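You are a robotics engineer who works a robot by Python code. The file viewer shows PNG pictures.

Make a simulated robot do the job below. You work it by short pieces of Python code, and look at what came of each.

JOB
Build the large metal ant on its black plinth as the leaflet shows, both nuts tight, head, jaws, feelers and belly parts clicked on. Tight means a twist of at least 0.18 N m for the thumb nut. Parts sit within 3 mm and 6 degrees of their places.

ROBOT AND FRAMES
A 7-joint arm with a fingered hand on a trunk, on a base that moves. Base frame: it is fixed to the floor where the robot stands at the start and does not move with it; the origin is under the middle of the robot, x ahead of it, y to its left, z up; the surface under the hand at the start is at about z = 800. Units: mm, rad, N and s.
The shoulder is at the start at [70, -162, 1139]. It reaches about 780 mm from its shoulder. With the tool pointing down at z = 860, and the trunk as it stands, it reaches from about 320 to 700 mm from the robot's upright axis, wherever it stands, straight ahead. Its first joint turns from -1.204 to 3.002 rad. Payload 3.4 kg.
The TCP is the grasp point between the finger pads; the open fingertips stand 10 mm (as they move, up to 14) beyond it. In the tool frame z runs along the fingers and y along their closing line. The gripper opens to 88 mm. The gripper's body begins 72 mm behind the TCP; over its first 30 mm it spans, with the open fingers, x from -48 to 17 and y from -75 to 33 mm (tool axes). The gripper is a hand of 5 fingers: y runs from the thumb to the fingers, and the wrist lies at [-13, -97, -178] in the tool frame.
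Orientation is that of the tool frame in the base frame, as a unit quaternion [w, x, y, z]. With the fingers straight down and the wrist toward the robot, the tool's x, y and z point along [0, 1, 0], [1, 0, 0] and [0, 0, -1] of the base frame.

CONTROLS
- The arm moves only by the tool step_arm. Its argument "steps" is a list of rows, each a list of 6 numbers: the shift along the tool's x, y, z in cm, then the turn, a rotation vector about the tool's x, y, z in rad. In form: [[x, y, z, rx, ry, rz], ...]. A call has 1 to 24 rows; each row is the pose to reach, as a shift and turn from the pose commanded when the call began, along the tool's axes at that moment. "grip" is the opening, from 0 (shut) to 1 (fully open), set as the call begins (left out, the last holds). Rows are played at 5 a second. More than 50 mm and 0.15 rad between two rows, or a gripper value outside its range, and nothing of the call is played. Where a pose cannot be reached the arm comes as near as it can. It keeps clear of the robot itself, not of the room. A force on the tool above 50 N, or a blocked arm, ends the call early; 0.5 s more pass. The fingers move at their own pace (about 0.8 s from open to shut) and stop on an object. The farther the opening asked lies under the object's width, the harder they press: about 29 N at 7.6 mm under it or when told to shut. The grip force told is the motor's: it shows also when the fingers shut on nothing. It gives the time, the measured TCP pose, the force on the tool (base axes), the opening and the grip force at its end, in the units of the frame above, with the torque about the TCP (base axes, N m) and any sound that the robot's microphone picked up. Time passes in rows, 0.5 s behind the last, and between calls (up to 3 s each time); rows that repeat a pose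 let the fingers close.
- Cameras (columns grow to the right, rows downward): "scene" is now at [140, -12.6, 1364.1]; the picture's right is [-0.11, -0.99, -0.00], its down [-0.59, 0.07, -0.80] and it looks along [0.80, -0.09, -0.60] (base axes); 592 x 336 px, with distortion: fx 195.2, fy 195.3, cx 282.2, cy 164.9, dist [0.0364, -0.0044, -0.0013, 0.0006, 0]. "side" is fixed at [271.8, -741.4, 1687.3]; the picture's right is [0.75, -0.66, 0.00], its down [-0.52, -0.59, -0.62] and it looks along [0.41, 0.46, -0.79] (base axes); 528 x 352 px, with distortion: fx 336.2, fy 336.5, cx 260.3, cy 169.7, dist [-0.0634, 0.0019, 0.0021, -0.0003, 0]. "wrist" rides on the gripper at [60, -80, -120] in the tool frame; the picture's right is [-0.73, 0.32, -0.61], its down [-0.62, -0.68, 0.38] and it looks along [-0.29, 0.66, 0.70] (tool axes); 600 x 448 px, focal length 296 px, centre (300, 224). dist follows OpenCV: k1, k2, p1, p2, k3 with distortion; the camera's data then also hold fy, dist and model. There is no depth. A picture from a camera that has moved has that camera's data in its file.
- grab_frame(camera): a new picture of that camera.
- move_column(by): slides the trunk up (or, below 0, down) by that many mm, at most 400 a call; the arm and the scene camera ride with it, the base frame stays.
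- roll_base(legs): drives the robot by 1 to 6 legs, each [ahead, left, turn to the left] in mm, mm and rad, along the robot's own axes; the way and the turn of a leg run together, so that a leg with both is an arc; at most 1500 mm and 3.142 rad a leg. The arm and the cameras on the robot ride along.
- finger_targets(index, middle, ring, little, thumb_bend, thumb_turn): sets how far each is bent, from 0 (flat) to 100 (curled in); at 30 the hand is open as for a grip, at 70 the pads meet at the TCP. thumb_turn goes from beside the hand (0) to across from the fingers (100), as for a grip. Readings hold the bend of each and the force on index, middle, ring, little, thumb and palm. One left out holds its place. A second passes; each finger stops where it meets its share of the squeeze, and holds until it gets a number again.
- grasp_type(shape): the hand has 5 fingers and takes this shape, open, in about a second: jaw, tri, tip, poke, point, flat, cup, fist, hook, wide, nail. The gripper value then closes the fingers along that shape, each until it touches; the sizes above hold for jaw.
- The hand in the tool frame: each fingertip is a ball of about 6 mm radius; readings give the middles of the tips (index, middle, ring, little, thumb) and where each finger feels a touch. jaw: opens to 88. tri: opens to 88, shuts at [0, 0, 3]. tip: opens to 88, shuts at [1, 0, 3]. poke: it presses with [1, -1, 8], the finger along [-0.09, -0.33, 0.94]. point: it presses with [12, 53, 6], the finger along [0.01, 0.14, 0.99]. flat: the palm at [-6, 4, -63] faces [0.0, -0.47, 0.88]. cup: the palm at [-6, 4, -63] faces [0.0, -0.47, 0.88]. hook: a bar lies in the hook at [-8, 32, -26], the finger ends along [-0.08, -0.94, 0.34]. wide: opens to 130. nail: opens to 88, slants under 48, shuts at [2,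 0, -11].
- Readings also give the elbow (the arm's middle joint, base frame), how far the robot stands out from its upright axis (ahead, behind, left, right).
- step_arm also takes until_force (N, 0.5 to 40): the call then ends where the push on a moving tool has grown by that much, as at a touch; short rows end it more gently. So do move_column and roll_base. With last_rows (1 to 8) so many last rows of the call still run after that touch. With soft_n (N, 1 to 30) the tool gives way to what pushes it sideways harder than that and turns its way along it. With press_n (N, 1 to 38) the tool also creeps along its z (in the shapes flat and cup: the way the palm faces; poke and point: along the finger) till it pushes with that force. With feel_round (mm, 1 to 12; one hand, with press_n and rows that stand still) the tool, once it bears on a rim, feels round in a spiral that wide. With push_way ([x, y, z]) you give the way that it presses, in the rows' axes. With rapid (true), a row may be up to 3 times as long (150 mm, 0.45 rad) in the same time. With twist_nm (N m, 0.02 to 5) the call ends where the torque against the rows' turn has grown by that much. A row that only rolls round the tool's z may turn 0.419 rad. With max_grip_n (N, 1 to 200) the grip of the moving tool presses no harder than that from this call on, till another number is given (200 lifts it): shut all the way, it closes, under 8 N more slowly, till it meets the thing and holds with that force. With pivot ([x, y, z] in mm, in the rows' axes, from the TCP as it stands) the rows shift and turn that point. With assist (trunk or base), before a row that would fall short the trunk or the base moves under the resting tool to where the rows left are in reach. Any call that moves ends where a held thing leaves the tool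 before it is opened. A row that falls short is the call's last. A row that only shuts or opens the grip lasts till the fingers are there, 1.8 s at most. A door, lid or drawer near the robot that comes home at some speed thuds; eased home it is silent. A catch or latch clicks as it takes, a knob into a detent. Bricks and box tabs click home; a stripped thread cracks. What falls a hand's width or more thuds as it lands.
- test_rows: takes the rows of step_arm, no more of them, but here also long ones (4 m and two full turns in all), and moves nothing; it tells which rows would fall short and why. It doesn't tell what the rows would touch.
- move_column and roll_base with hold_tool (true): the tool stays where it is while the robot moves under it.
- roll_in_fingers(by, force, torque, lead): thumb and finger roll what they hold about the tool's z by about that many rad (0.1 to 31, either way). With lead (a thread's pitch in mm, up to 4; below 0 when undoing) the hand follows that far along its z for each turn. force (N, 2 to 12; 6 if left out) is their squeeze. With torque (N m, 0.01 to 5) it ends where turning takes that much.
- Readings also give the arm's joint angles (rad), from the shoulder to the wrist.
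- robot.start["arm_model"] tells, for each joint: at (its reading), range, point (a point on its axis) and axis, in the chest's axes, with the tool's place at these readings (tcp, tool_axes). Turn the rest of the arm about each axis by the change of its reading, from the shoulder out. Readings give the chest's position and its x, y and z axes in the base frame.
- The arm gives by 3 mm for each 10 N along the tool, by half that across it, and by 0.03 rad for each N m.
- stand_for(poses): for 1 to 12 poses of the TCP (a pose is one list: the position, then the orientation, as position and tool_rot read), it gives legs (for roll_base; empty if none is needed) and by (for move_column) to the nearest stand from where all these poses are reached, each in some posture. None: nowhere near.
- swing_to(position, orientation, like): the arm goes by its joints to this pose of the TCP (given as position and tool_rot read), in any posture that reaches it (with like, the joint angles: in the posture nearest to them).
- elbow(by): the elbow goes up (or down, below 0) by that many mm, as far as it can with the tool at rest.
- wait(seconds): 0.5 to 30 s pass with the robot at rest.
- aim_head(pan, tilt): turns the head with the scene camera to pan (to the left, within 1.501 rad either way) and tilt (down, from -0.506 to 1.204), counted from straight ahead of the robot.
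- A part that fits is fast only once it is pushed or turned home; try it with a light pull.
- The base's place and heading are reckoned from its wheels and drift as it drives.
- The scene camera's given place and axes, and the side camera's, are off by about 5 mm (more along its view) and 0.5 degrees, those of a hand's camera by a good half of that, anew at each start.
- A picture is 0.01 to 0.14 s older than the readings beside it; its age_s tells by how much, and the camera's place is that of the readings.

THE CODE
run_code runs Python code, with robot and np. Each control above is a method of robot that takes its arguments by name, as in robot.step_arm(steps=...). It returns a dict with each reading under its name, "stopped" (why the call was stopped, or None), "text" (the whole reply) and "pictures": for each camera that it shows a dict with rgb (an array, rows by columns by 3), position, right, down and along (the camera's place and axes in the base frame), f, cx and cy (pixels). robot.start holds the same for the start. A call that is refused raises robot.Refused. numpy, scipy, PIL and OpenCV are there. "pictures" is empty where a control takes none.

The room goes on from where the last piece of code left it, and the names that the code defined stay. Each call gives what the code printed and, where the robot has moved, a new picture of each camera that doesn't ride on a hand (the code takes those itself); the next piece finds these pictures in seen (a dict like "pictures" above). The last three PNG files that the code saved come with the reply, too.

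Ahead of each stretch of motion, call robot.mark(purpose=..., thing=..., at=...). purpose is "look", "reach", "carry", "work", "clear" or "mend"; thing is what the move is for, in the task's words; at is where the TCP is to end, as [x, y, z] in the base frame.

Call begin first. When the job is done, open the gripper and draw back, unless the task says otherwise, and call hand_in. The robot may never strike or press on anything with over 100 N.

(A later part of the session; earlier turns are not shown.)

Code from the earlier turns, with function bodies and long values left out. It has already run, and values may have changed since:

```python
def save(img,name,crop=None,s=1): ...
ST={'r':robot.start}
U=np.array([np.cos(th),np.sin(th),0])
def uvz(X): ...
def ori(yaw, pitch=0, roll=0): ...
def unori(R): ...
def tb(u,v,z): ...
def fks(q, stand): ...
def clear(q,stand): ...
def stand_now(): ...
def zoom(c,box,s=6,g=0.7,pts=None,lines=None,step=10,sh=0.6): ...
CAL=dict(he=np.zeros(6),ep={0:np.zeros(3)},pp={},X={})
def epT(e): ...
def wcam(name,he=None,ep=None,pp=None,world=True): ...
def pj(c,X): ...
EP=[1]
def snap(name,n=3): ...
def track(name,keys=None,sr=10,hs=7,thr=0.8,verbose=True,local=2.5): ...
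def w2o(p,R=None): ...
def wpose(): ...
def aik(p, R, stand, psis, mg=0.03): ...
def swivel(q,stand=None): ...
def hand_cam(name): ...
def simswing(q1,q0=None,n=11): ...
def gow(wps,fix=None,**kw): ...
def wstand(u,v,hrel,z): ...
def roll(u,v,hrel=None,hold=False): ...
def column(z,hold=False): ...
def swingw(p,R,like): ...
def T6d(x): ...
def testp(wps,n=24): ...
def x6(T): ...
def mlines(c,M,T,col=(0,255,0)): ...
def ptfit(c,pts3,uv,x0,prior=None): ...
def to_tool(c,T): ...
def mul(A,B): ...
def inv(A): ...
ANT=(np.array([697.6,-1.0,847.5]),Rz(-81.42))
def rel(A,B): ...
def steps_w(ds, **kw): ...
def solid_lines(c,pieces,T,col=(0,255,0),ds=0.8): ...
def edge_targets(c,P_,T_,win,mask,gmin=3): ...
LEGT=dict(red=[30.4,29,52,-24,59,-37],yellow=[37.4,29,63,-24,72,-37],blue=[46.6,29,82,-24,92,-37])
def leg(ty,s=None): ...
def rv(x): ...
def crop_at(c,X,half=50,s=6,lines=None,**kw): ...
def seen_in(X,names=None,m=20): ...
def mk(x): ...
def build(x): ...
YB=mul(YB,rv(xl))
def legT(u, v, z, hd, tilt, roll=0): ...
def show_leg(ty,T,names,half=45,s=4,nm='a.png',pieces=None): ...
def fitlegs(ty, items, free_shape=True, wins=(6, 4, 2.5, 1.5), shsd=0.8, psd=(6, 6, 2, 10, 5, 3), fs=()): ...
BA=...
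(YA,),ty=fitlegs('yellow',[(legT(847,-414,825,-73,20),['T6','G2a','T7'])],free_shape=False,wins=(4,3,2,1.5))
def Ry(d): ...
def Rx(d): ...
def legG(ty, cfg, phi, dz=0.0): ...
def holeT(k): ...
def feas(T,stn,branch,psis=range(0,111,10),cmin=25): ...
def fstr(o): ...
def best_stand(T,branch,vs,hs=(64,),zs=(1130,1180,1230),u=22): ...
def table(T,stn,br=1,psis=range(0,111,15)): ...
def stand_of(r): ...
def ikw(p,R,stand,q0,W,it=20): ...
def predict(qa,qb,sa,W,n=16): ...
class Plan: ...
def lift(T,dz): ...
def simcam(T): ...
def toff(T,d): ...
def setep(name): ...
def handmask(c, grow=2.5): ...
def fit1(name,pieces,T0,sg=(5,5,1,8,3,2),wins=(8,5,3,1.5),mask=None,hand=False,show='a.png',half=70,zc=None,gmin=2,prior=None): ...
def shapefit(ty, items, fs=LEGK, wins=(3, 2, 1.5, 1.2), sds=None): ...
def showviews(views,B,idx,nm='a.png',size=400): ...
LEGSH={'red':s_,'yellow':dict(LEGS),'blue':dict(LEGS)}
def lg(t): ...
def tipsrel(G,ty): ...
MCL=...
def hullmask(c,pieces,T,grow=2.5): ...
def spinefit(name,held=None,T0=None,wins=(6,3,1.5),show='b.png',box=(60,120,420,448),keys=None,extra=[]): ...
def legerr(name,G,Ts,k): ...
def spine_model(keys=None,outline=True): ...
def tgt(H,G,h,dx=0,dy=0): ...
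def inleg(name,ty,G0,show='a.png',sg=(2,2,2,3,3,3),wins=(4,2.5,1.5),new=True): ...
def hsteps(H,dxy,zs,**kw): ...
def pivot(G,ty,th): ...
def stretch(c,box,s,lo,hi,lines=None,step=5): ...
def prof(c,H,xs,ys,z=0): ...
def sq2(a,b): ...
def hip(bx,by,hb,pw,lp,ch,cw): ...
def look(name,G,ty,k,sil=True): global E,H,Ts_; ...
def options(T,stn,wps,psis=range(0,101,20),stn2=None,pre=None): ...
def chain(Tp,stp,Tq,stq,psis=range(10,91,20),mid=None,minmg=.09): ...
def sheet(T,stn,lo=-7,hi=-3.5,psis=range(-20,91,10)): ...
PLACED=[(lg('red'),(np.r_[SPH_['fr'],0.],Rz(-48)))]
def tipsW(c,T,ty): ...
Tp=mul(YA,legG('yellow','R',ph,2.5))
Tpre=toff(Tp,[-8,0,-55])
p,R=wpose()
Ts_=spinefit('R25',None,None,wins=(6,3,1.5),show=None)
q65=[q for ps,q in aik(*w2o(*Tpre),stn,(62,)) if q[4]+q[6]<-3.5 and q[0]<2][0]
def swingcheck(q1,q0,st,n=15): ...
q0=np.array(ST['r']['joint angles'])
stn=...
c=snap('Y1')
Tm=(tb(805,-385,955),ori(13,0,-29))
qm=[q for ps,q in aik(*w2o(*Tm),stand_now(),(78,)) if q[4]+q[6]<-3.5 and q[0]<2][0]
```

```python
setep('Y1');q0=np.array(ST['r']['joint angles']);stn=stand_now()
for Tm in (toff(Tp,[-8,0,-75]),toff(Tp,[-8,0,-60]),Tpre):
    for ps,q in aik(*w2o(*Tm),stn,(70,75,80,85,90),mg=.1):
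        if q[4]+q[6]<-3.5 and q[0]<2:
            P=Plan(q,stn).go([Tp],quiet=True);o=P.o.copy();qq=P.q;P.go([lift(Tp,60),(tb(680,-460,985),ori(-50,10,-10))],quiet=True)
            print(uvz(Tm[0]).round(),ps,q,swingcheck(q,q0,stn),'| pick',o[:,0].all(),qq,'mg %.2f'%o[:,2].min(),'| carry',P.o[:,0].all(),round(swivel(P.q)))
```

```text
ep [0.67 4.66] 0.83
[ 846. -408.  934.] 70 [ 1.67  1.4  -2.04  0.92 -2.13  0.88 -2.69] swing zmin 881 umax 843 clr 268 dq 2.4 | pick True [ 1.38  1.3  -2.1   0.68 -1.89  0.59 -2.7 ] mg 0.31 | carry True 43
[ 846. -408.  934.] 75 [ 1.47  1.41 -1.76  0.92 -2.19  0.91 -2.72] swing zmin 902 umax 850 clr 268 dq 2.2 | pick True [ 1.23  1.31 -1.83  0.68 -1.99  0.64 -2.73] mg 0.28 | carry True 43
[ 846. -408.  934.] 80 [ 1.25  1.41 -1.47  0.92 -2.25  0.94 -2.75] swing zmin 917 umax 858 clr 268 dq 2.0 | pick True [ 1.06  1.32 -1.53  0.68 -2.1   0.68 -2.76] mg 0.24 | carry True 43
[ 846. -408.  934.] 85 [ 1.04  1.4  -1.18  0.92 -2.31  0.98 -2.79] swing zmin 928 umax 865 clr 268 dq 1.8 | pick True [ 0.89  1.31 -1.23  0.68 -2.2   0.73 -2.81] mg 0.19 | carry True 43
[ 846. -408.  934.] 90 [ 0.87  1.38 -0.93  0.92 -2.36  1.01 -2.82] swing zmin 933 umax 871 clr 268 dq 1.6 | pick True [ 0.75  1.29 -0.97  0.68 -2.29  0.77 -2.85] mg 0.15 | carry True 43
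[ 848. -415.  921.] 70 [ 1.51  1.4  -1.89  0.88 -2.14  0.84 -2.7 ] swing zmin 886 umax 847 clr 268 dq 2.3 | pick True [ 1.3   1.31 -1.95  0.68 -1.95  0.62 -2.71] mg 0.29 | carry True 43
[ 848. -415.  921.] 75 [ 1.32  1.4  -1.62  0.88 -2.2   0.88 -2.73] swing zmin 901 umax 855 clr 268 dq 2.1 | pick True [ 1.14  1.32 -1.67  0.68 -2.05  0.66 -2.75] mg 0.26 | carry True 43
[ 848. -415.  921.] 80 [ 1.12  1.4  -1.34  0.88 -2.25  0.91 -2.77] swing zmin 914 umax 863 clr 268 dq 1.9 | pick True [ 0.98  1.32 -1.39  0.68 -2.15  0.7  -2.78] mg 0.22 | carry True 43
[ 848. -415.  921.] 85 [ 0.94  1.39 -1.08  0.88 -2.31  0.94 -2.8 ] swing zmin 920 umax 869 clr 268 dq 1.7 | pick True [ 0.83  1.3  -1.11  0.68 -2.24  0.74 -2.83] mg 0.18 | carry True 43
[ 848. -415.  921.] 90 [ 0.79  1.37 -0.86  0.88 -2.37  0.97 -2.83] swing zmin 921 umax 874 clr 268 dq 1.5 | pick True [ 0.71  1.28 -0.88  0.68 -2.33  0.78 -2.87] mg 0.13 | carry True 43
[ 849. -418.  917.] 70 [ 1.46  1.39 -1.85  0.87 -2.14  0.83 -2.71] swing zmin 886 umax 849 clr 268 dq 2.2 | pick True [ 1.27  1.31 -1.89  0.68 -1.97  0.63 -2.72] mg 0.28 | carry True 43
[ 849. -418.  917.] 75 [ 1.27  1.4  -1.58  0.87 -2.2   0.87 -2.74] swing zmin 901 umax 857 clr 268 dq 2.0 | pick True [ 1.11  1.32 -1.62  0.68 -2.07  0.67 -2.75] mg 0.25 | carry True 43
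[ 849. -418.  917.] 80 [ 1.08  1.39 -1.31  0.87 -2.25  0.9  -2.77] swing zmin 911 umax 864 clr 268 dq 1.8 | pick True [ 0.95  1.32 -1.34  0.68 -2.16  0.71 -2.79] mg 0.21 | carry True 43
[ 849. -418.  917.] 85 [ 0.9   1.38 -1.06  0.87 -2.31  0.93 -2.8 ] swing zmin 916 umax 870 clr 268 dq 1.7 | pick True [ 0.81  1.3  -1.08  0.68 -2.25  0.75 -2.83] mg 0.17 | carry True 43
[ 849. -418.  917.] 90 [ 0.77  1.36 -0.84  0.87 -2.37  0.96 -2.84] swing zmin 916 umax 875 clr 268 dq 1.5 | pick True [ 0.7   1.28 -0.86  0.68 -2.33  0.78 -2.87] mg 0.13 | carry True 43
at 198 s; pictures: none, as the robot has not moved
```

```python
HB=np.array([[14,34,9],[-14,34,9],[14,50,-20],[-16,50,-20],[20,52,-45],[-48,40,-45],[20,35,-100],[-48,35,-100]],float)
Tm=toff(Tp,[-8,0,-75]);qm=[q for ps,q in aik(*w2o(*Tm),stn,(80,),mg=.1) if q[4]+q[6]<-3.5 and q[0]<2][0]
Re,te=epT(CAL['ep'][EP[0]])
for t in np.linspace(0,1,11):
    o,T,R,_=fks(q0+(qm-q0)*t,stn);X=(HB@R.T+T)@Re.T+te;print(uvz(Re@T+te).round(),unori(R).round(),'umax',(X@U).max().round(),'zmin',X[:,2].min().round())
X=HB@Tp[1].T+Tp[0];print((X@U).max())
c=wcam('Y1');L=[pj(c,np.array([tb(u,v,801) for v in np.linspace(-450,100,12)])) for u in (915,925,935)]
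save(zoom(c,(250,0,380,448),2.5,lines=L,step=20,g=1),'a.png')
c=wcam('R1');L=[pj(c,np.array([tb(u,v,801) for v in np.linspace(-700,-250,12)])) for u in (915,925,935)]
save(zoom(c,(100,20,400,150),4,lines=L,step=20,g=1),'b.png')
```

```text
[ 743. -265.  954.] [53.  2. -9.] umax 796.0 zmin 944.0
[ 795. -320.  996.] [ 46.   8. -17.] umax 840.0 zmin 988.0
[ 831. -379. 1020.] [ 39.  12. -23.] umax 868.0 zmin 1014.0
[ 852. -436. 1026.] [ 32.  15. -27.] umax 887.0 zmin 1021.0
[ 862. -482. 1014.] [ 25.  16. -29.] umax 898.0 zmin 1009.0
[ 864. -511.  991.] [ 19.  15. -30.] umax 902.0 zmin 985.0
[ 862. -520.  963.] [ 14.  13. -30.] umax 903.0 zmin 956.0
[ 858. -511.  937.] [ 10.  10. -30.] umax 901.0 zmin 928.0
[ 853. -486.  920.] [  9.   6. -30.] umax 899.0 zmin 909.0
[ 849. -449.  918.] [  9.   2. -31.] umax 897.0 zmin 905.0
[ 846. -407.  933.] [  9.  -1. -32.] umax 894.0 zmin 918.0
904.3495842927173
at 198 s; pictures: a.png, b.png
```

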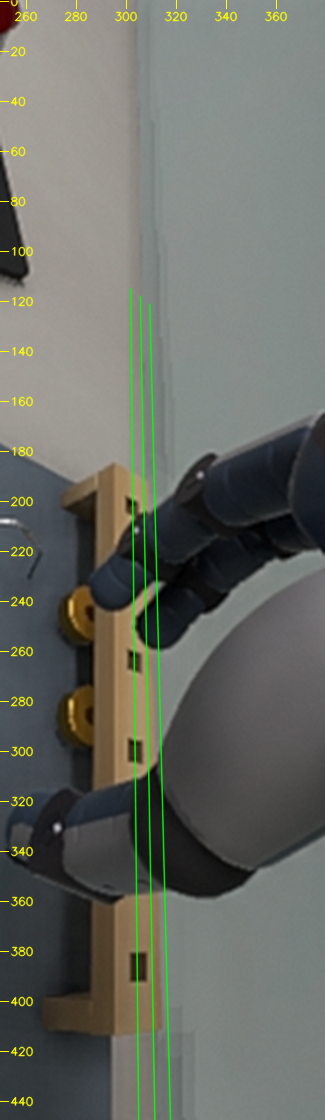

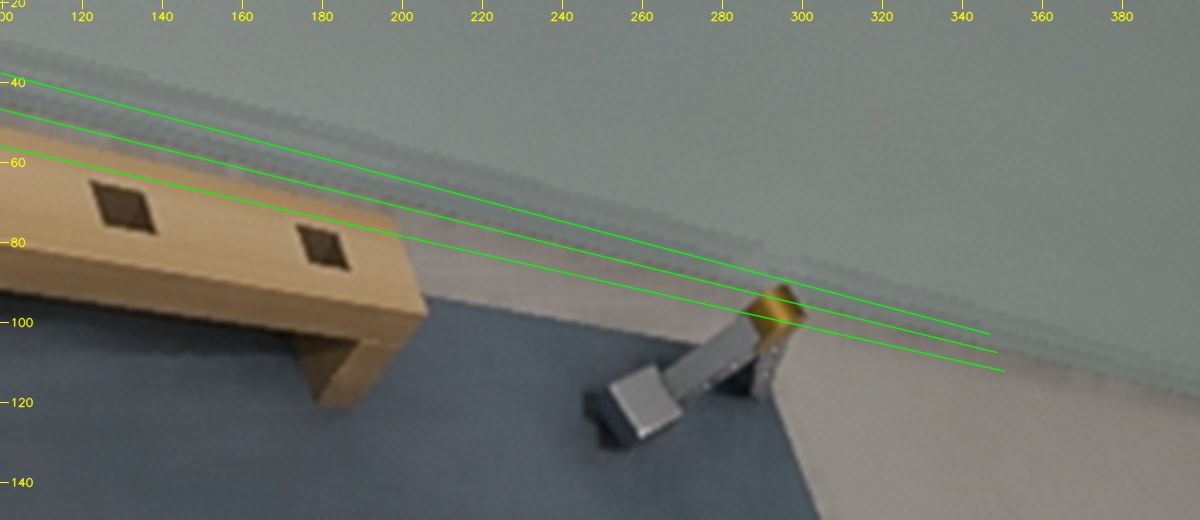

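```python
qm=[q for ps,q in aik(*w2o(*Tm),stn,(84,),mg=.1) if q[4]+q[6]<-3.5 and q[0]<2][0]
r=swingw(Tm[0],Tm[1],qm)
c=snap('Y2');YA2=fit1('Y2',lg('yellow'),YA,sg=(5,5,0.7,3,1,1),wins=(8,5,3,1.5));print(uvz(YA2[0]))
```

```text
t 201.6 F [0.4, -0.5, -0.5] T [0.0, -0.04, 0.0] w 43.8 ff 0.2 [0.1, 0.1, 0.0, 0.0, 0.1, 0.0] q [1.014, 1.415, -1.15, 0.958, -2.321, 0.995, -2.766]
   world [ 755.62 -556.05  934.2 ] [ 10.    -1.31 -32.37] psi 85
solidfit n [378] median 0.28 
  x [ 755.75 -564.91  825.55  -80.01  -18.35   -0.92] 
  sd [0.28 0.32 0.41 0.24 0.19 0.26]
[ 847.5  -414.77  825.55]
at 202 s; pictures: scene, side, a.png
```

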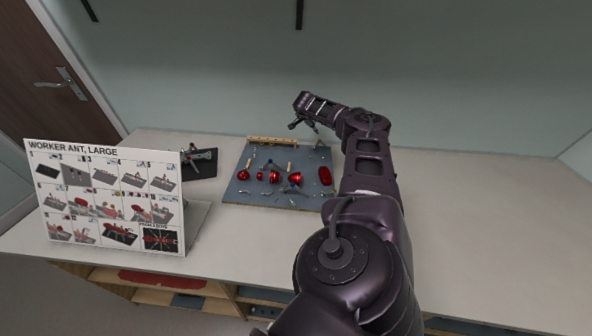

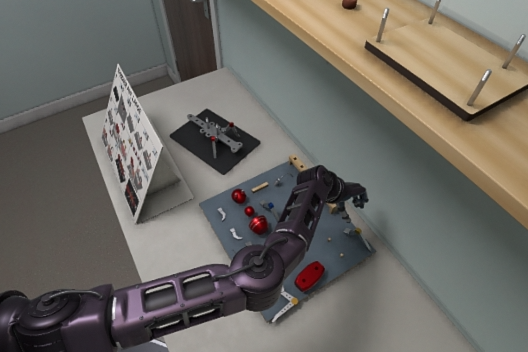

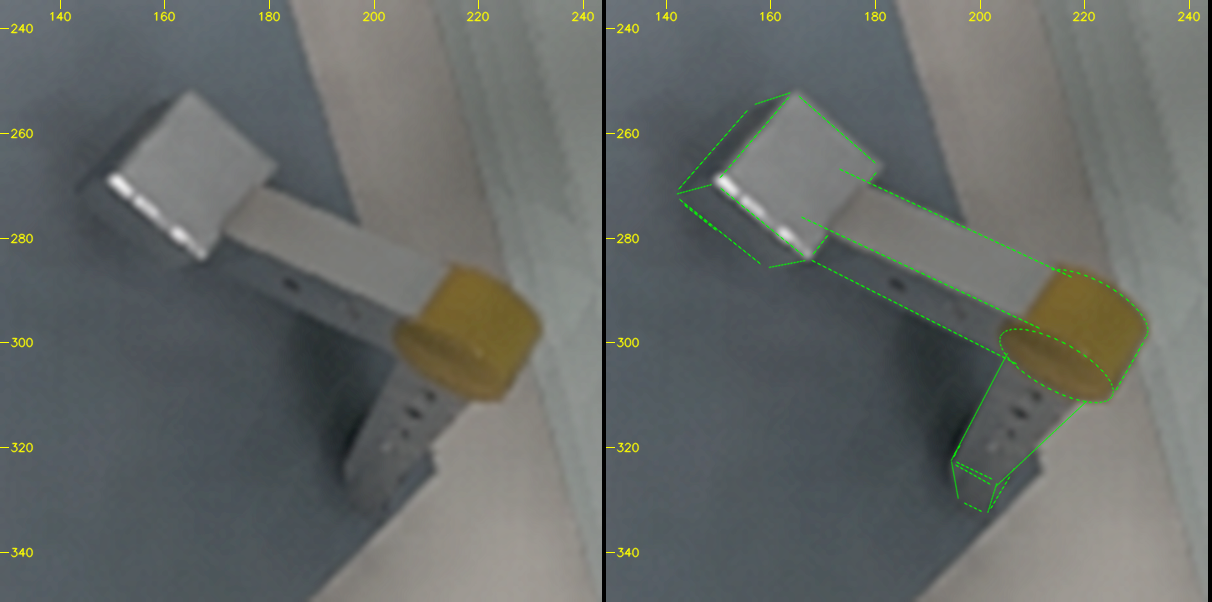

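```python
LEGS=dict(LEGSH['red']);LEGT['yellow']=[37.3,30,61.5,-23.5,72.5,-37.3]
Ts,ty,s_,vw,B_=shapefit('yellow',[(YA2,[('Y2',.2),('T6',1),('G2a',1),('T7',1),('R1',1.5)],[2,2,.7,3,2,.5]),(YB,[('G5g',1.5),('G5b',1.5),('G4d',1.5),('R2',4)],[3,3,2,3,3,3])],fs=['z0','wf0','wf1','wt0','wt1','wt2'])
showviews(vw,B_,[0,5,8],size=420)
LEGSH['yellow']=s_;LEGT['yellow']=ty;YA2=Ts[0]
Tp=toff(mul(YA2,legG('yellow','R',13,3.0)),[2.0,0,0]);print(unori(Tp[1]))
P=Plan().go([toff(Tp,[0,0,-18]),Tp])
if P.o[:,0].all():
    r=gow([toff(Tp,[0,0,-18]),(*Tp,12)],v=25,grip=0.33,fix=0.)
    c=snap('Y3');T_=fit1('Y3',lg('yellow'),YA2,sg=(2,2,.7,2,1,1),wins=(5,3,1.5),show='b.png');print(tipsW(c,T_,'yellow'))
```

```text
[ 847.7 -415.1  825.8] hd -70.9 tilt 20.6 roll -0.1 knee [ 855.5 -437.5  866.3]
[ 592.6 -452.7  824. ] hd -106.3 tilt -4.2 roll -90.3 knee [ 610.8 -495.9  821.1]
[ 36.4  29.6  60.1 -23.   70.  -36.4] {'bx': 7.9, 'by': 7.7, 'hb': 11.4, 'pw': 3.3, 'lp': 11.0, 't': 4.0, 'rk': 8.2, 'tk': 4.6, 'x0': 5.9, 'z0': 3.9, 'wf0': 10.6, 'wf1': 14.2, 'wt0': 12.0, 'wt1': 7.9, 'wt2': 5.1} 
shifts [[0.1, 0.1, -0.0], [-0.8, -1.1, 0.5], [-0.8, -0.6, 0.6], [-0.4, -0.8, -0.5], [-1.5, -0.6, 0.7], [-1.0, -0.7, -0.3], [0.6, -0.1, -0.1], [-0.6, 0.5, -0.2], [8.3, 3.0, 7.6]]
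[  8.38  -0.1  -33.57]
go       ok clr 335 mg 0.24 |q6| 0.76 [ 0.87  1.3  -1.21  0.7  -2.29  0.76 -2.71] psi 76 clr 341 [ 855. -436.  865.] [  8.  -0. -34.]
t 203.2 F [0.1, -0.1, 0.8] T [-0.05, -0.01, -0.01] w 28.8 ff 0.1 [0.0, 0.0, 0.1, 0.1, 0.0, 0.1] q [0.853, 1.337, -1.208, 0.768, -2.304, 0.766, -2.667]
   world [ 759.4 -589.3  865.1] [  8.6    0.23 -33.11] err [ 0.21 -2.24 -0.13] psi 74 clear 346
solidfit n [364] median 0.24 
  x [ 755.98 -567.1   826.53  -82.12  -20.48   -0.38] 
  sd [0.25 0.23 0.24 0.22 0.13 0.24]
[[-7.9, 20.4, -5.6], [6.8, 20.5, -3.5], [-1.4, -20.3, -2.8]]
at 203 s; pictures: scene, side, a.png, b.png
```

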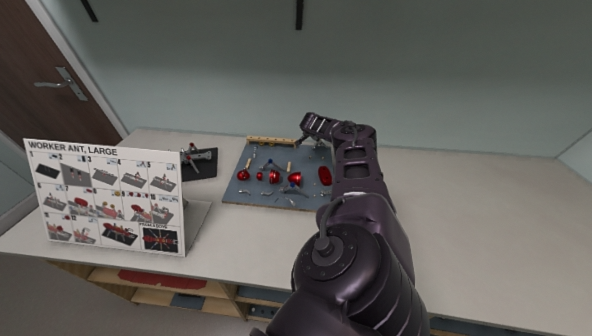

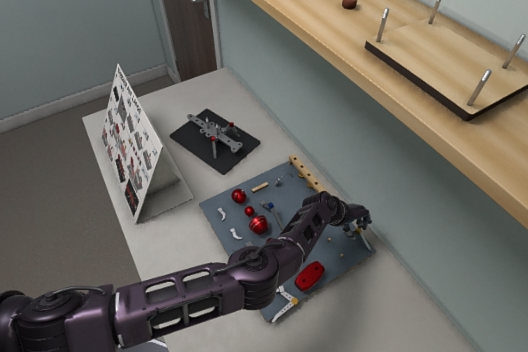

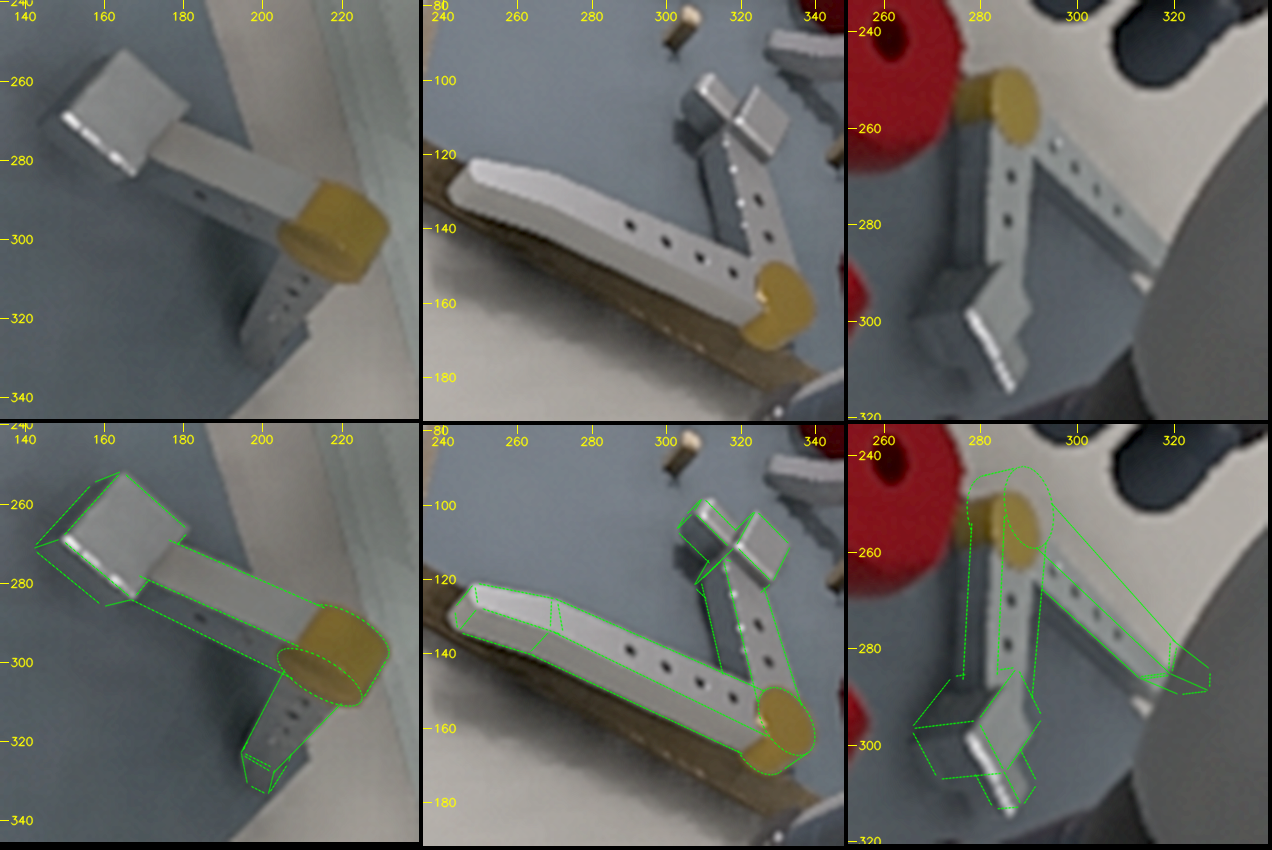

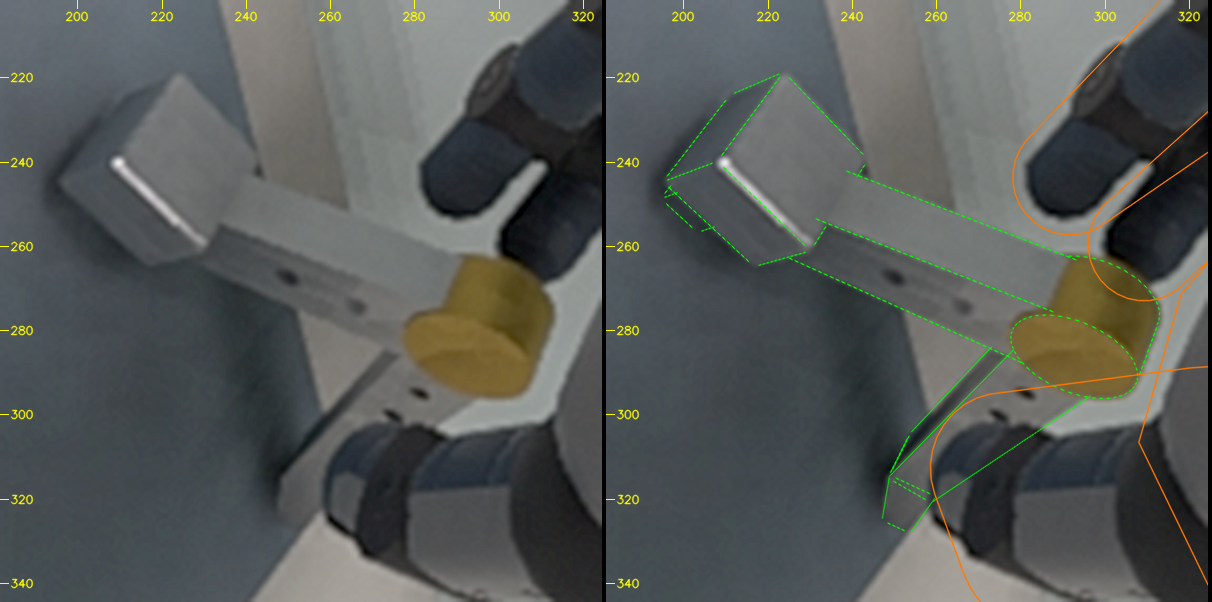

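```python
d_=T_[1]@np.array([-1.3,0,0.])
r=steps_w([d_]*4,grip=0.0,max_grip_n=13)
c=snap('Y4');Gh=inleg('Y4','yellow',to_tool(c,T_),new=False,wins=(6,3,2,1.5))
Tq=mul(holeT('mr'),inv(Gh));print(uvz(Tq[0]),unori(Tq[1]))
p,R=wpose();w1=[(p+tb(-4,4,20),R,14),(p+tb(-25,5,65),R),(tb(670,-470,980),ori(-52,10,-10))]
P=Plan().go(w1);testp(w1)
P.copy().stand(200,u=24).go([lift(Tq,70),lift(Tq,30),Tq]);P.copy().elbow(20).stand(200,u=24).go([lift(Tq,70),lift(Tq,30),Tq]);
```

```text
t 204.4 F [-0.5, -0.7, 0.3] T [0.01, 0.0, 0.0] w 2.0 ff 12.6 [2.0, 0.9, 0.0, 0.1, 2.7, 0.1] q [0.855, 1.332, -1.208, 0.759, -2.304, 0.764, -2.67]
   > mean force: [0.02, 0.04, 0.07]
   > touch: [[7.0, 0.8, 4.1], [-6.6, 1.7, 3.1], -, -, [-0.1, -8.2, 3.0]]
   moved [-0.02  1.6  -1.5 ] world [ 759.38 -587.7   863.6 ] [  8.6    0.23 -33.11] clear 346
solidfit n [190] median 0.30 
  x [  38.71   -0.36   17.29 -176.57  -13.46  182.32] 
  sd [0.13 0.28 0.41 0.29 0.19 0.24]
[[-10.7, 8.2, -9.5], [3.6, 10.6, -5.5], [-1.8, -9.2, -6.3]]
[633.97 107.14 873.17] [-78.38  -3.11 -13.3 ]
go       ok clr 285 mg 0.10 |q6| 0.77 [ 0.03  2.09 -0.72  1.84 -1.92  1.31 -1.05] psi 42 clr 285 [ 670. -470.  980.] [-52.  10. -10.]
every row is in reach
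stand    ok clr  76 mg 0.10 |q6| 1.31 [ 0.03  2.09 -0.72  1.84 -1.92  1.31 -1.05] psi 42 clr 79 [668. 147. 980.] [-52.  10. -10.]
go       ok clr  58 mg 0.10 |q6| 1.27 [ 0.    1.86 -0.84  1.58 -1.62  1.27 -0.97] psi 41 clr 58 [634. 107. 873.] [-78.  -3. -13.]
elb+41   ok clr 285 mg 0.13 |q6| 0.99 [-0.29  2.3  -0.73  1.84 -1.75  0.99 -0.95] psi 20 clr 285 [ 670. -470.  980.] [-52.  10. -10.]
stand    ok clr  76 mg 0.26 |q6| 0.99 [-0.29  2.3  -0.73  1.84 -1.75  0.99 -0.95] psi 20 clr 79 [668. 147. 980.] [-52.  10. -10.]
go       ok clr  67 mg 0.27 |q6| 1.00 [-0.35  1.98 -0.71  1.58 -1.45  1.07 -0.97] psi 26 clr 67 [634. 107. 873.] [-78.  -3. -13.]
at 204 s; pictures: scene, side, a.png
```

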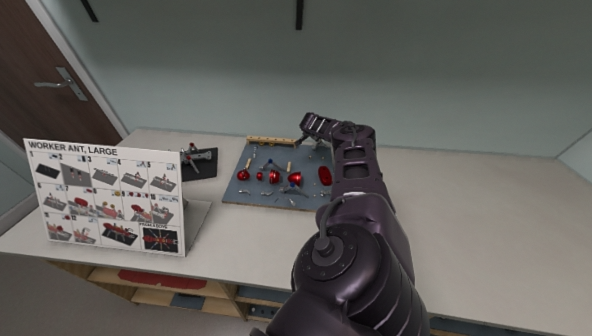

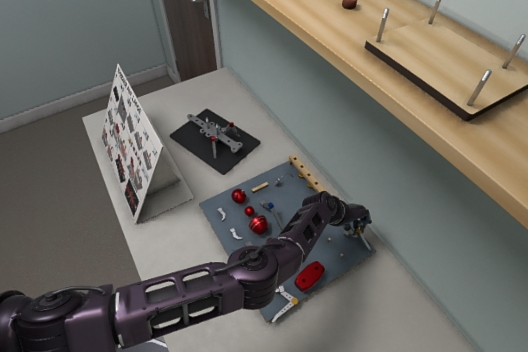

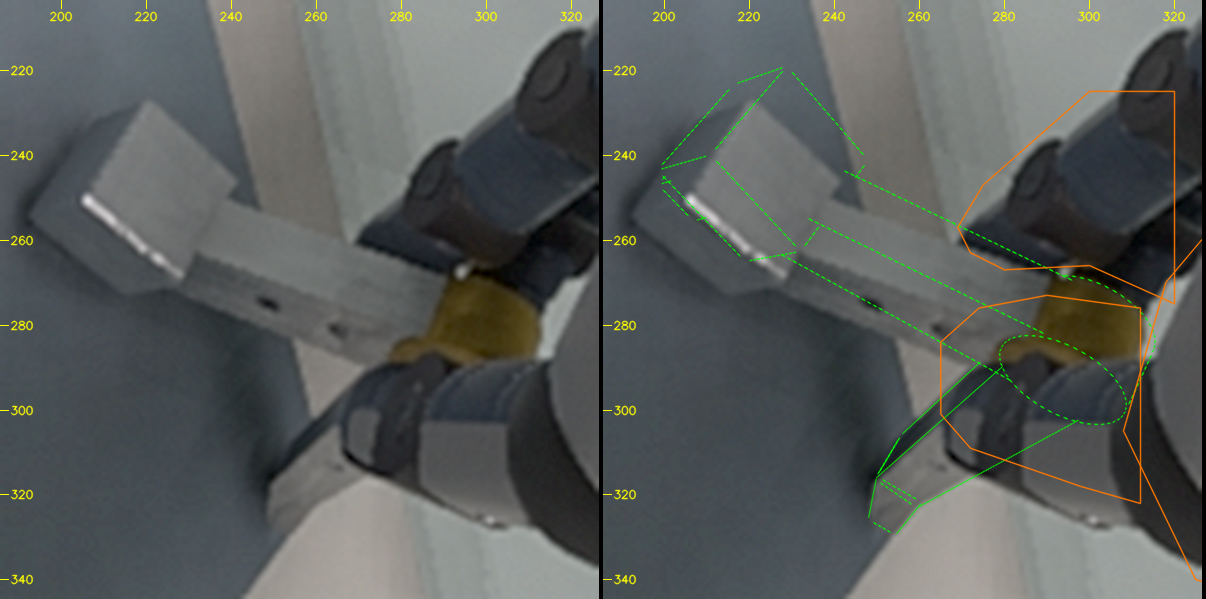

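```python
src=r'''
def recentre(G,c):
    t=np.array(c['r']['fingertips'])[[0,1,4]];y=(t-G[0])@G[1][:,1];return (G[0]+G[1][:,1]*((y[0]+y[1])/2+y[2])/2,G[1])
def mcl(c):
    h=simcam((np.zeros(3),np.eye(3)));t=np.array(c['r']['fingertips'])
    return [MCL[0]+(pj(h,t[4])-pj(h,[0.5,-8.5,3])).astype(np.float32),MCL[1]+(pj(h,t[0])-pj(h,[7.5,8.5,3.5])).astype(np.float32)]
def inleg(name,ty,G0,show='a.png',sg=(2,2,2,3,3,3),wins=(4,2.5,1.5),new=True):
    c=snap(name) if new else wcam(name);t=np.array(c['r']['fingertips'])[[0,1,4]]
    def pr(x):
        G=T6d(x);y=(t-G[0])@G[1][:,1];return [((y[0]+y[1])/2+y[2]-0.3*np.sign(y[0]))/.45]
    G=fit1(name,lg(ty),G0,sg=sg,wins=wins,hand=True,mask=mcl(c)+[handmask(c)[0],handmask(c)[4]],show=show,prior=pr);print(tipsrel(G,ty));return G
'''
open('lib33.py','w').write(src);exec(src)
Gh=inleg('Y4','yellow',recentre(to_tool(c,T_),c),new=False,wins=(5,3,2,1.5),show=None)
robot.mark(purpose='carry',thing='yellow-knee leg',at=[float(a) for a in w2o(Tq[0])])
r=gow([(p+tb(-1,1,3),R,3)]+w1,fix=0)
Gh=inleg('Y5','yellow',recentre(Gh,dict(r=r)),wins=(5,3,2,1.5))
Tq=mul(holeT('mr'),inv(Gh));print(uvz(Tq[0]),unori(Tq[1]))
Plan().stand(200,u=24).go([lift(Tq,70),lift(Tq,30),Tq]);Plan().elbow(22).stand(200,u=24).go([lift(Tq,70),lift(Tq,30),Tq]);
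```

```text
solidfit n [279] median 0.17 
  x [  38.63   -5.31   19.32 -183.02  -12.98  180.64] 
  sd [0.1  0.21 0.34 0.21 0.14 0.24]
[[-10.2, 9.2, -7.3], [4.3, 9.8, -3.3], [-3.3, -9.2, -5.1]]
t 208.7 F [0.1, -0.2, -1.1] T [0.0, 0.02, 0.03] w 0.3 ff 8.8 [6.9, 5.2, 0.0, 0.0, 7.5, 0.0] q [0.115, 2.061, -0.738, 1.864, -1.951, 1.388, -1.065]
   > touch: [[7.3, 3.5, 4.4], [-4.2, 0.8, 5.8], -, -, [1.2, -5.5, 1.8]]
   world [ 570.34 -586.24  981.2 ] [-51.81  10.27 -10.28] err [-0.75 -0.01  1.2 ] psi 47 clear 282
solidfit n [71] median 0.46 
  x [  37.48   -4.09   19.53  175.07  -14.7  -176.76] 
  sd [0.2  0.41 0.72 0.58 0.78 1.04]
[[-11.7, 9.1, -8.3], [2.9, 3.9, -3.0], [-4.8, -6.2, -2.4]]
[635.48 108.99 875.86] [-86.49  -1.98 -14.92]
stand    ok clr  74 mg 0.03 |q6| 1.39 [ 0.12  2.06 -0.74  1.86 -1.95  1.39 -1.06] psi 47 clr 77 [664. 148. 984.] [-52.  10. -10.]
go       ok clr  69 mg 0.10 |q6| 1.30 [-0.25  1.88 -0.65  1.48 -1.46  1.3  -0.95] psi 37 clr 69 [635. 109. 876.] [-86.  -2. -15.]
elb+50   ok clr 282 mg 0.06 |q6| 1.04 [-0.25  2.3  -0.72  1.86 -1.77  1.04 -0.95] psi 22 clr 282 [ 666. -469.  983.] [-52.  10. -10.]
stand    ok clr  74 mg 0.27 |q6| 1.04 [-0.25  2.3  -0.72  1.86 -1.77  1.04 -0.95] psi 22 clr 77 [664. 148. 983.] [-52.  10. -10.]
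go       ok clr  73 mg 0.18 |q6| 1.04 [-0.39  1.94 -0.62  1.48 -1.37  1.21 -0.96] psi 30 clr 73 [635. 109. 876.] [-86.  -2. -15.]
at 209 s; pictures: scene, side, a.png
```

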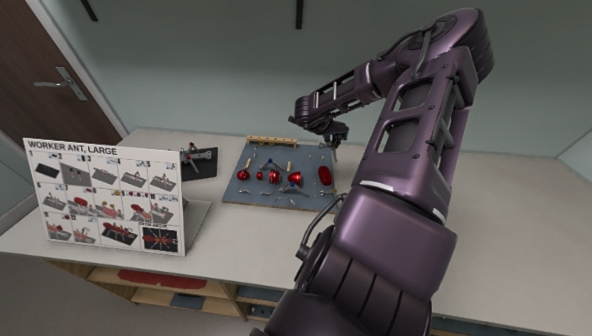

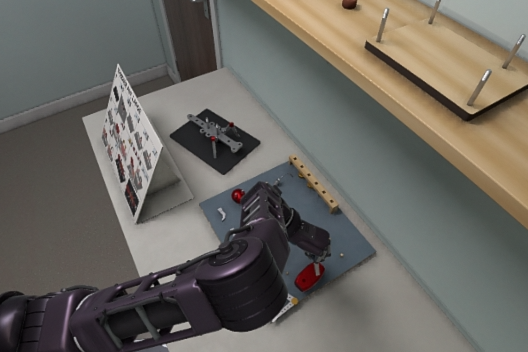

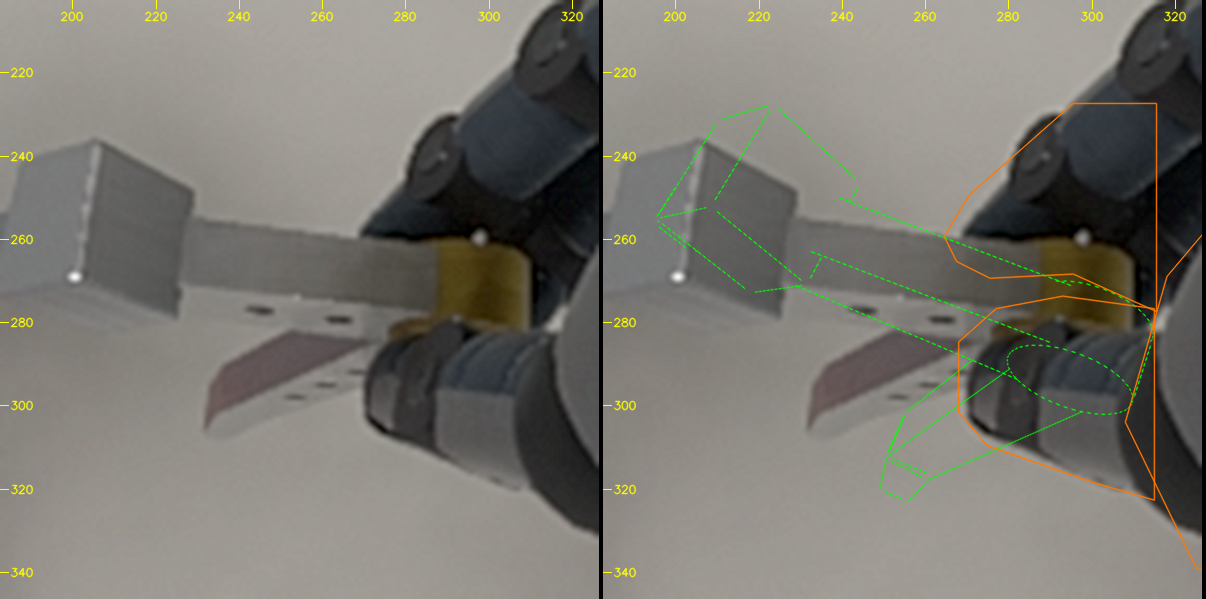

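```python
h=hand_cam('Y5');print(ST['r']['fingertips'],ST['r']['bend'])
x=ptfit(h,[[-7.9,7.7,11.4],[-7.9,-7.7,11.4],[7.9,7.7,11.4],[7.9,-7.7,11.4],[70,-4,-36.4],[42,4.6,35.5],[42,-4.6,35.5]],np.array([[206,236],[201,269],[229,248],[226,279],[234,307],[307,262],[309,281]]),x6(Gh),prior=lambda x:(x-x6(Gh))/30)
G5_=fit1('Y5',lg('yellow'),T6d(x),sg=(3,3,3,5,5,5),wins=(5,3,2,1.5),hand=True,mask=mcl(h)+[handmask(h)[0],handmask(h)[4]]);print(tipsrel(G5_,'yellow'))
c=snap('Y5b');save(zoom(c,(160,190,360,340),6),'b.png')
```

```text
[[8.8, 6.3, 4.7], [-7.0, 2.1, 3.6], [-21.7, -3.7, -54.8], [-31.7, -5.6, -58.5], [-0.5, -8.6, 1.6]] [69.0, 71.0, 100.0, 100.0, 68.0, 100.0]
ptfit [  42.59  -19.18    9.32  153.14  -23.85 -180.2 ] rms 0.6627272649274517
solidfit n [303] median 0.14 
  x [ 42.49 -18.03  11.12 155.53 -23.16 181.36] 
  sd [0.11 0.33 0.63 0.19 0.14 0.22]
[[-1.5, 8.7, -7.9], [9.7, -1.5, -1.7], [-0.6, -8.6, -3.7]]
at 209 s; pictures: a.png, b.png
```

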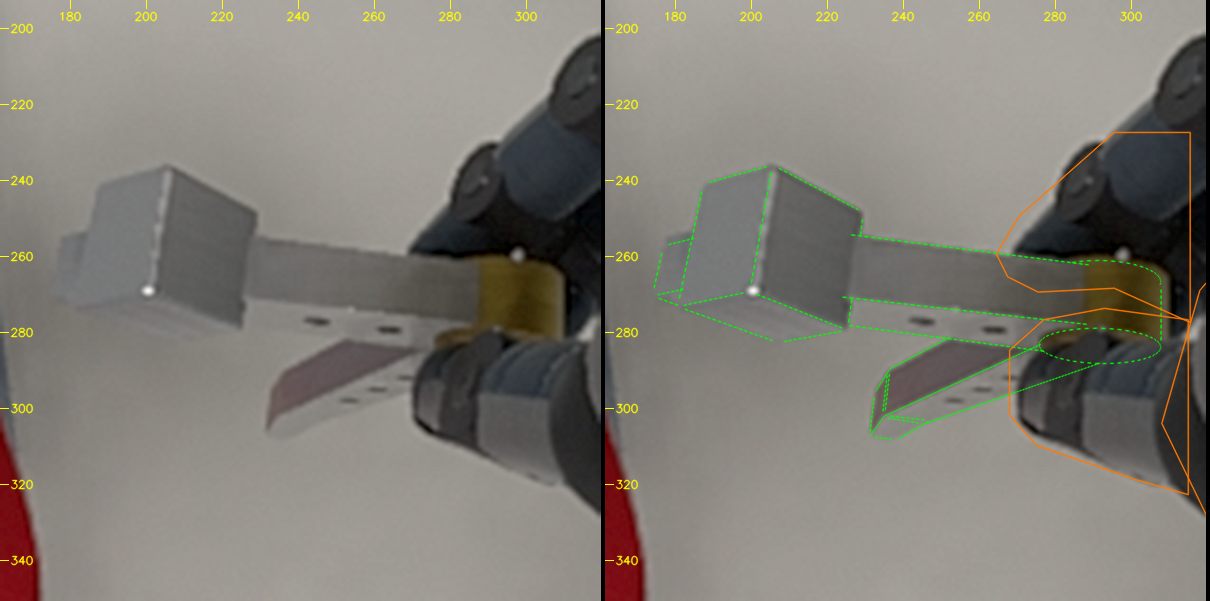

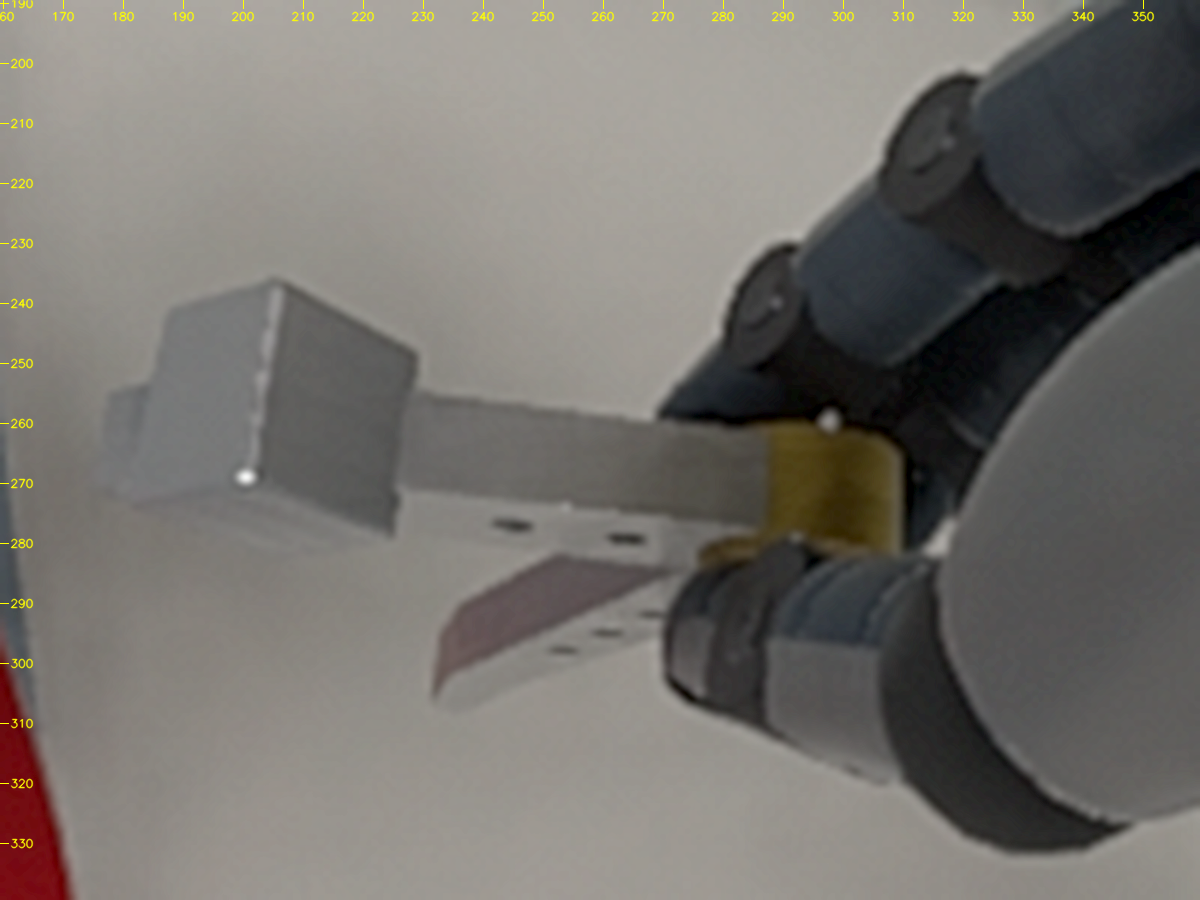

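```python
Gh=G5_
for k in ('mr','ml'):
    Tq=mul(holeT(k),inv(Gh));print(k,uvz(Tq[0]),unori(Tq[1]))
    for z in (1130,1162,1210):
        print('  ',z,[(v,sheet(Tq,wstand(25,v,64.7,z),hi=0)) for v in ((200,260,320) if k=='mr' else (-120,-60,0,60))])
```

```text
mr [628.32 109.68 875.89] [-104.35    8.12  -21.8 ]
   1130 [(200, 'psi-10 0.13 (-10) [-0.58  1.27 -1.21]'), (260, 'psi-10 0.21 (-10,0) [-0.65  1.2  -1.26]'), (320, 'psi-10 0.25 (-20,-10,0) [-0.71  1.16 -1.33]')]
   1162 [(200, 'psi0 0.08 () [-0.74  1.31 -1.1 ]'), (260, 'psi0 0.16 (0) [-0.82  1.25 -1.15]'), (320, 'psi0 0.20 (-10,0) [-0.89  1.21 -1.23]')]
   1210 [(200, '--'), (260, '--'), (320, 'psi20 0.06 () [-1.22  1.36 -1.13]')]
ml [742.04 147.7  875.89] [ 75.65   8.12 -21.8 ]
   1130 [(-120, '--'), (-60, 'psi30 0.24 (0,10,20,30) [-2.35 -0.35 -2.34]'), (0, 'psi30 0.41 (-10,0,10,20,30,40) [-2.36 -0.41 -2.42]'), (60, 'psi30 0.44 (-20,-10,0,10,20,30) [-2.43 -0.5  -2.45]')]
   1162 [(-120, '--'), (-60, 'psi30 0.06 () [-2.28 -0.35 -2.44]'), (0, 'psi30 0.30 (10,20,30,40) [-2.3  -0.42 -2.51]'), (60, 'psi30 0.48 (-10,0,10,20,30,40) [-2.38 -0.5  -2.52]')]
   1210 [(-120, 'psi40 0.11 () [-2.66 -0.29 -2.14]'), (-60, '--'), (0, '--'), (60, 'psi30 0.10 () [-2.34 -0.51 -2.6 ]')]
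at 209 s; pictures: none, as the robot has not moved
```

```python
Tq=mul(holeT('ml'),inv(Gh));st2=wstand(24,55,64.3,1162);st2[2]=stand_now()[2];st1=stand_now()
def jpath(q1,q0=None,stn=None,n=8):
    q0=np.array(ST['r']['joint angles']) if q0 is None else q0;stn=stand_now() if stn is None else stn
    return [Plan(q0+(q1-q0)*t,stn).pose() for t in np.linspace(0,1,n+1)[1:]]
for ps,q in aik(*w2o(*lift(Tq,80)),st2,(0,10,20,30),mg=.1):
    if q[4]+q[6]<-3.5 and q[0]<2:
        wp=jpath(q);print(ps,q,[int(w_[0][2]) for w_ in wp]);P=Plan().go(wp);P.stand(55,u=24).go([lift(Tq,30),Tq])
```

```text
0 [-0.65  2.21 -0.82  1.33 -1.85 -0.8  -2.63] [962, 947, 937, 933, 934, 938, 945, 956]
go       FAIL clr 282 mg 0.02 |q6| 0.11 [-0.5   2.12 -0.77  1.33 -2.06 -0.67 -2.55] psi 12 clr 328 [ 744. -325.  956.] [ 76.   8. -22.]
stand    ok clr 115 mg 0.44 |q6| 0.67 [-0.5   2.12 -0.77  1.33 -2.06 -0.67 -2.55] psi 12 clr 116 [742. 148. 956.] [ 76.   8. -22.]
go       ok clr  70 mg 0.35 |q6| 0.58 [-0.73  1.92 -0.48  1.22 -2.1  -0.58 -2.66] psi 19 clr 70 [742. 148. 876.] [ 76.   8. -22.]
10 [-0.52  2.14 -0.77  1.33 -2.03 -0.69 -2.57] [964, 951, 943, 939, 939, 942, 948, 955]
go       FAIL clr 282 mg 0.02 |q6| 0.11 [-0.5   2.13 -0.77  1.33 -2.06 -0.68 -2.55] psi 12 clr 328 [ 744. -325.  956.] [ 76.   8. -22.]
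stand    ok clr 115 mg 0.44 |q6| 0.68 [-0.5   2.13 -0.77  1.33 -2.06 -0.68 -2.55] psi 12 clr 116 [742. 148. 956.] [ 76.   8. -22.]
go       ok clr  70 mg 0.34 |q6| 0.59 [-0.74  1.92 -0.48  1.22 -2.1  -0.59 -2.66] psi 19 clr 70 [742. 148. 876.] [ 76.   8. -22.]
20 [-0.39  2.07 -0.75  1.33 -2.24 -0.59 -2.46] [967, 957, 950, 947, 947, 948, 951, 955]
go       ok clr 282 mg 0.10 |q6| 0.01 [-0.42  2.08 -0.75  1.33 -2.2  -0.61 -2.49] psi 18 clr 328 [ 744. -325.  956.] [ 76.   8. -22.]
stand    ok clr 113 mg 0.49 |q6| 0.61 [-0.42  2.08 -0.75  1.33 -2.2  -0.61 -2.49] psi 18 clr 114 [742. 148. 956.] [ 76.   8. -22.]
go       ok clr  66 mg 0.42 |q6| 0.52 [-0.64  1.87 -0.46  1.22 -2.26 -0.52 -2.58] psi 26 clr 66 [742. 148. 876.] [ 76.   8. -22.]
30 [-0.24  1.99 -0.74  1.33 -2.51 -0.51 -2.31] [971, 964, 960, 958, 958, 957, 956, 955]
go       ok clr 282 mg 0.10 |q6| 0.00 [-0.23  1.99 -0.74  1.33 -2.52 -0.51 -2.3 ] psi 30 clr 328 [ 744. -324.  956.] [ 76.   8. -22.]
stand    ok clr 108 mg 0.35 |q6| 0.51 [-0.23  1.99 -0.74  1.33 -2.52 -0.51 -2.3 ] psi 30 clr 108 [742. 148. 956.] [ 76.   8. -22.]
go       ok clr  55 mg 0.23 |q6| 0.44 [-0.43  1.76 -0.49  1.22 -2.63 -0.44 -2.35] psi 38 clr 55 [742. 148. 876.] [ 76.   8. -22.]
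at 209 s; pictures: none, as the robot has not moved
```

```python
q1=[q for ps,q in aik(*w2o(*lift(Tq,88)),st2,(23,),mg=.1) if q[4]+q[6]<-3.5 and q[0]<2][0];wp=jpath(q1);Plan().go(wp).stand(55,u=24).go([lift(Tq,30),Tq]);testp(wp)
robot.mark(purpose='carry',thing='yellow-knee leg',at=[float(a) for a in w2o(Tq[0])])
r=gow(wp,v=35,w=0.12,fix=0)
def inleg2(name,ty,G0,**kw):
    c=snap(name);G=fit1(name,lg(ty),G0,sg=(1.5,1,1.5,3,3,3),wins=(5,3,2,1.5),hand=True,mask=mcl(c)+[handmask(c)[0],handmask(c)[4]],**kw);print(tipsrel(G,ty));return G
Gh=inleg2('Y6','yellow',Gh)
```

```text
go       ok clr 282 mg 0.10 |q6| 0.01 [-0.34  2.07 -0.76  1.33 -2.31 -0.58 -2.41] psi 22 clr 327 [ 744. -325.  964.] [ 76.   8. -22.]
stand    ok clr 117 mg 0.50 |q6| 0.58 [-0.34  2.07 -0.76  1.33 -2.31 -0.58 -2.41] psi 22 clr 117 [742. 148. 964.] [ 76.   8. -22.]
go       ok clr  62 mg 0.46 |q6| 0.49 [-0.57  1.82 -0.46  1.22 -2.4  -0.49 -2.5 ] psi 31 clr 62 [742. 148. 876.] [ 76.   8. -22.]
every row is in reach
t 213.4 F [-0.3, -0.9, -0.6] T [-0.01, 0.0, 0.05] w 0.4 ff 9.4 [9.1, 1.7, 0.1, 0.1, 8.7, 0.1] q [-0.3, 2.065, -0.766, 1.344, -2.351, -0.565, -2.384]
   > touch: [[5.8, 3.4, 3.9], [-4.3, -0.1, 3.9], -, -, [1.3, -3.7, 1.9]]
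   world [ 671.96 -456.65  963.  ] [ 75.61   8.19 -21.41] err [ 1.1   0.34 -0.98] psi 24 clear 325
solidfit n [234] median 0.43 
  x [  43.61  -16.55   10.56  156.61  -21.36 -176.19] 
  sd [0.11 0.33 0.64 0.22 0.2  0.34]
[[0.7, 7.9, -8.2], [11.7, -2.4, -3.0], [1.5, -7.8, -5.8]]
at 213 s; pictures: scene, side, a.png
```

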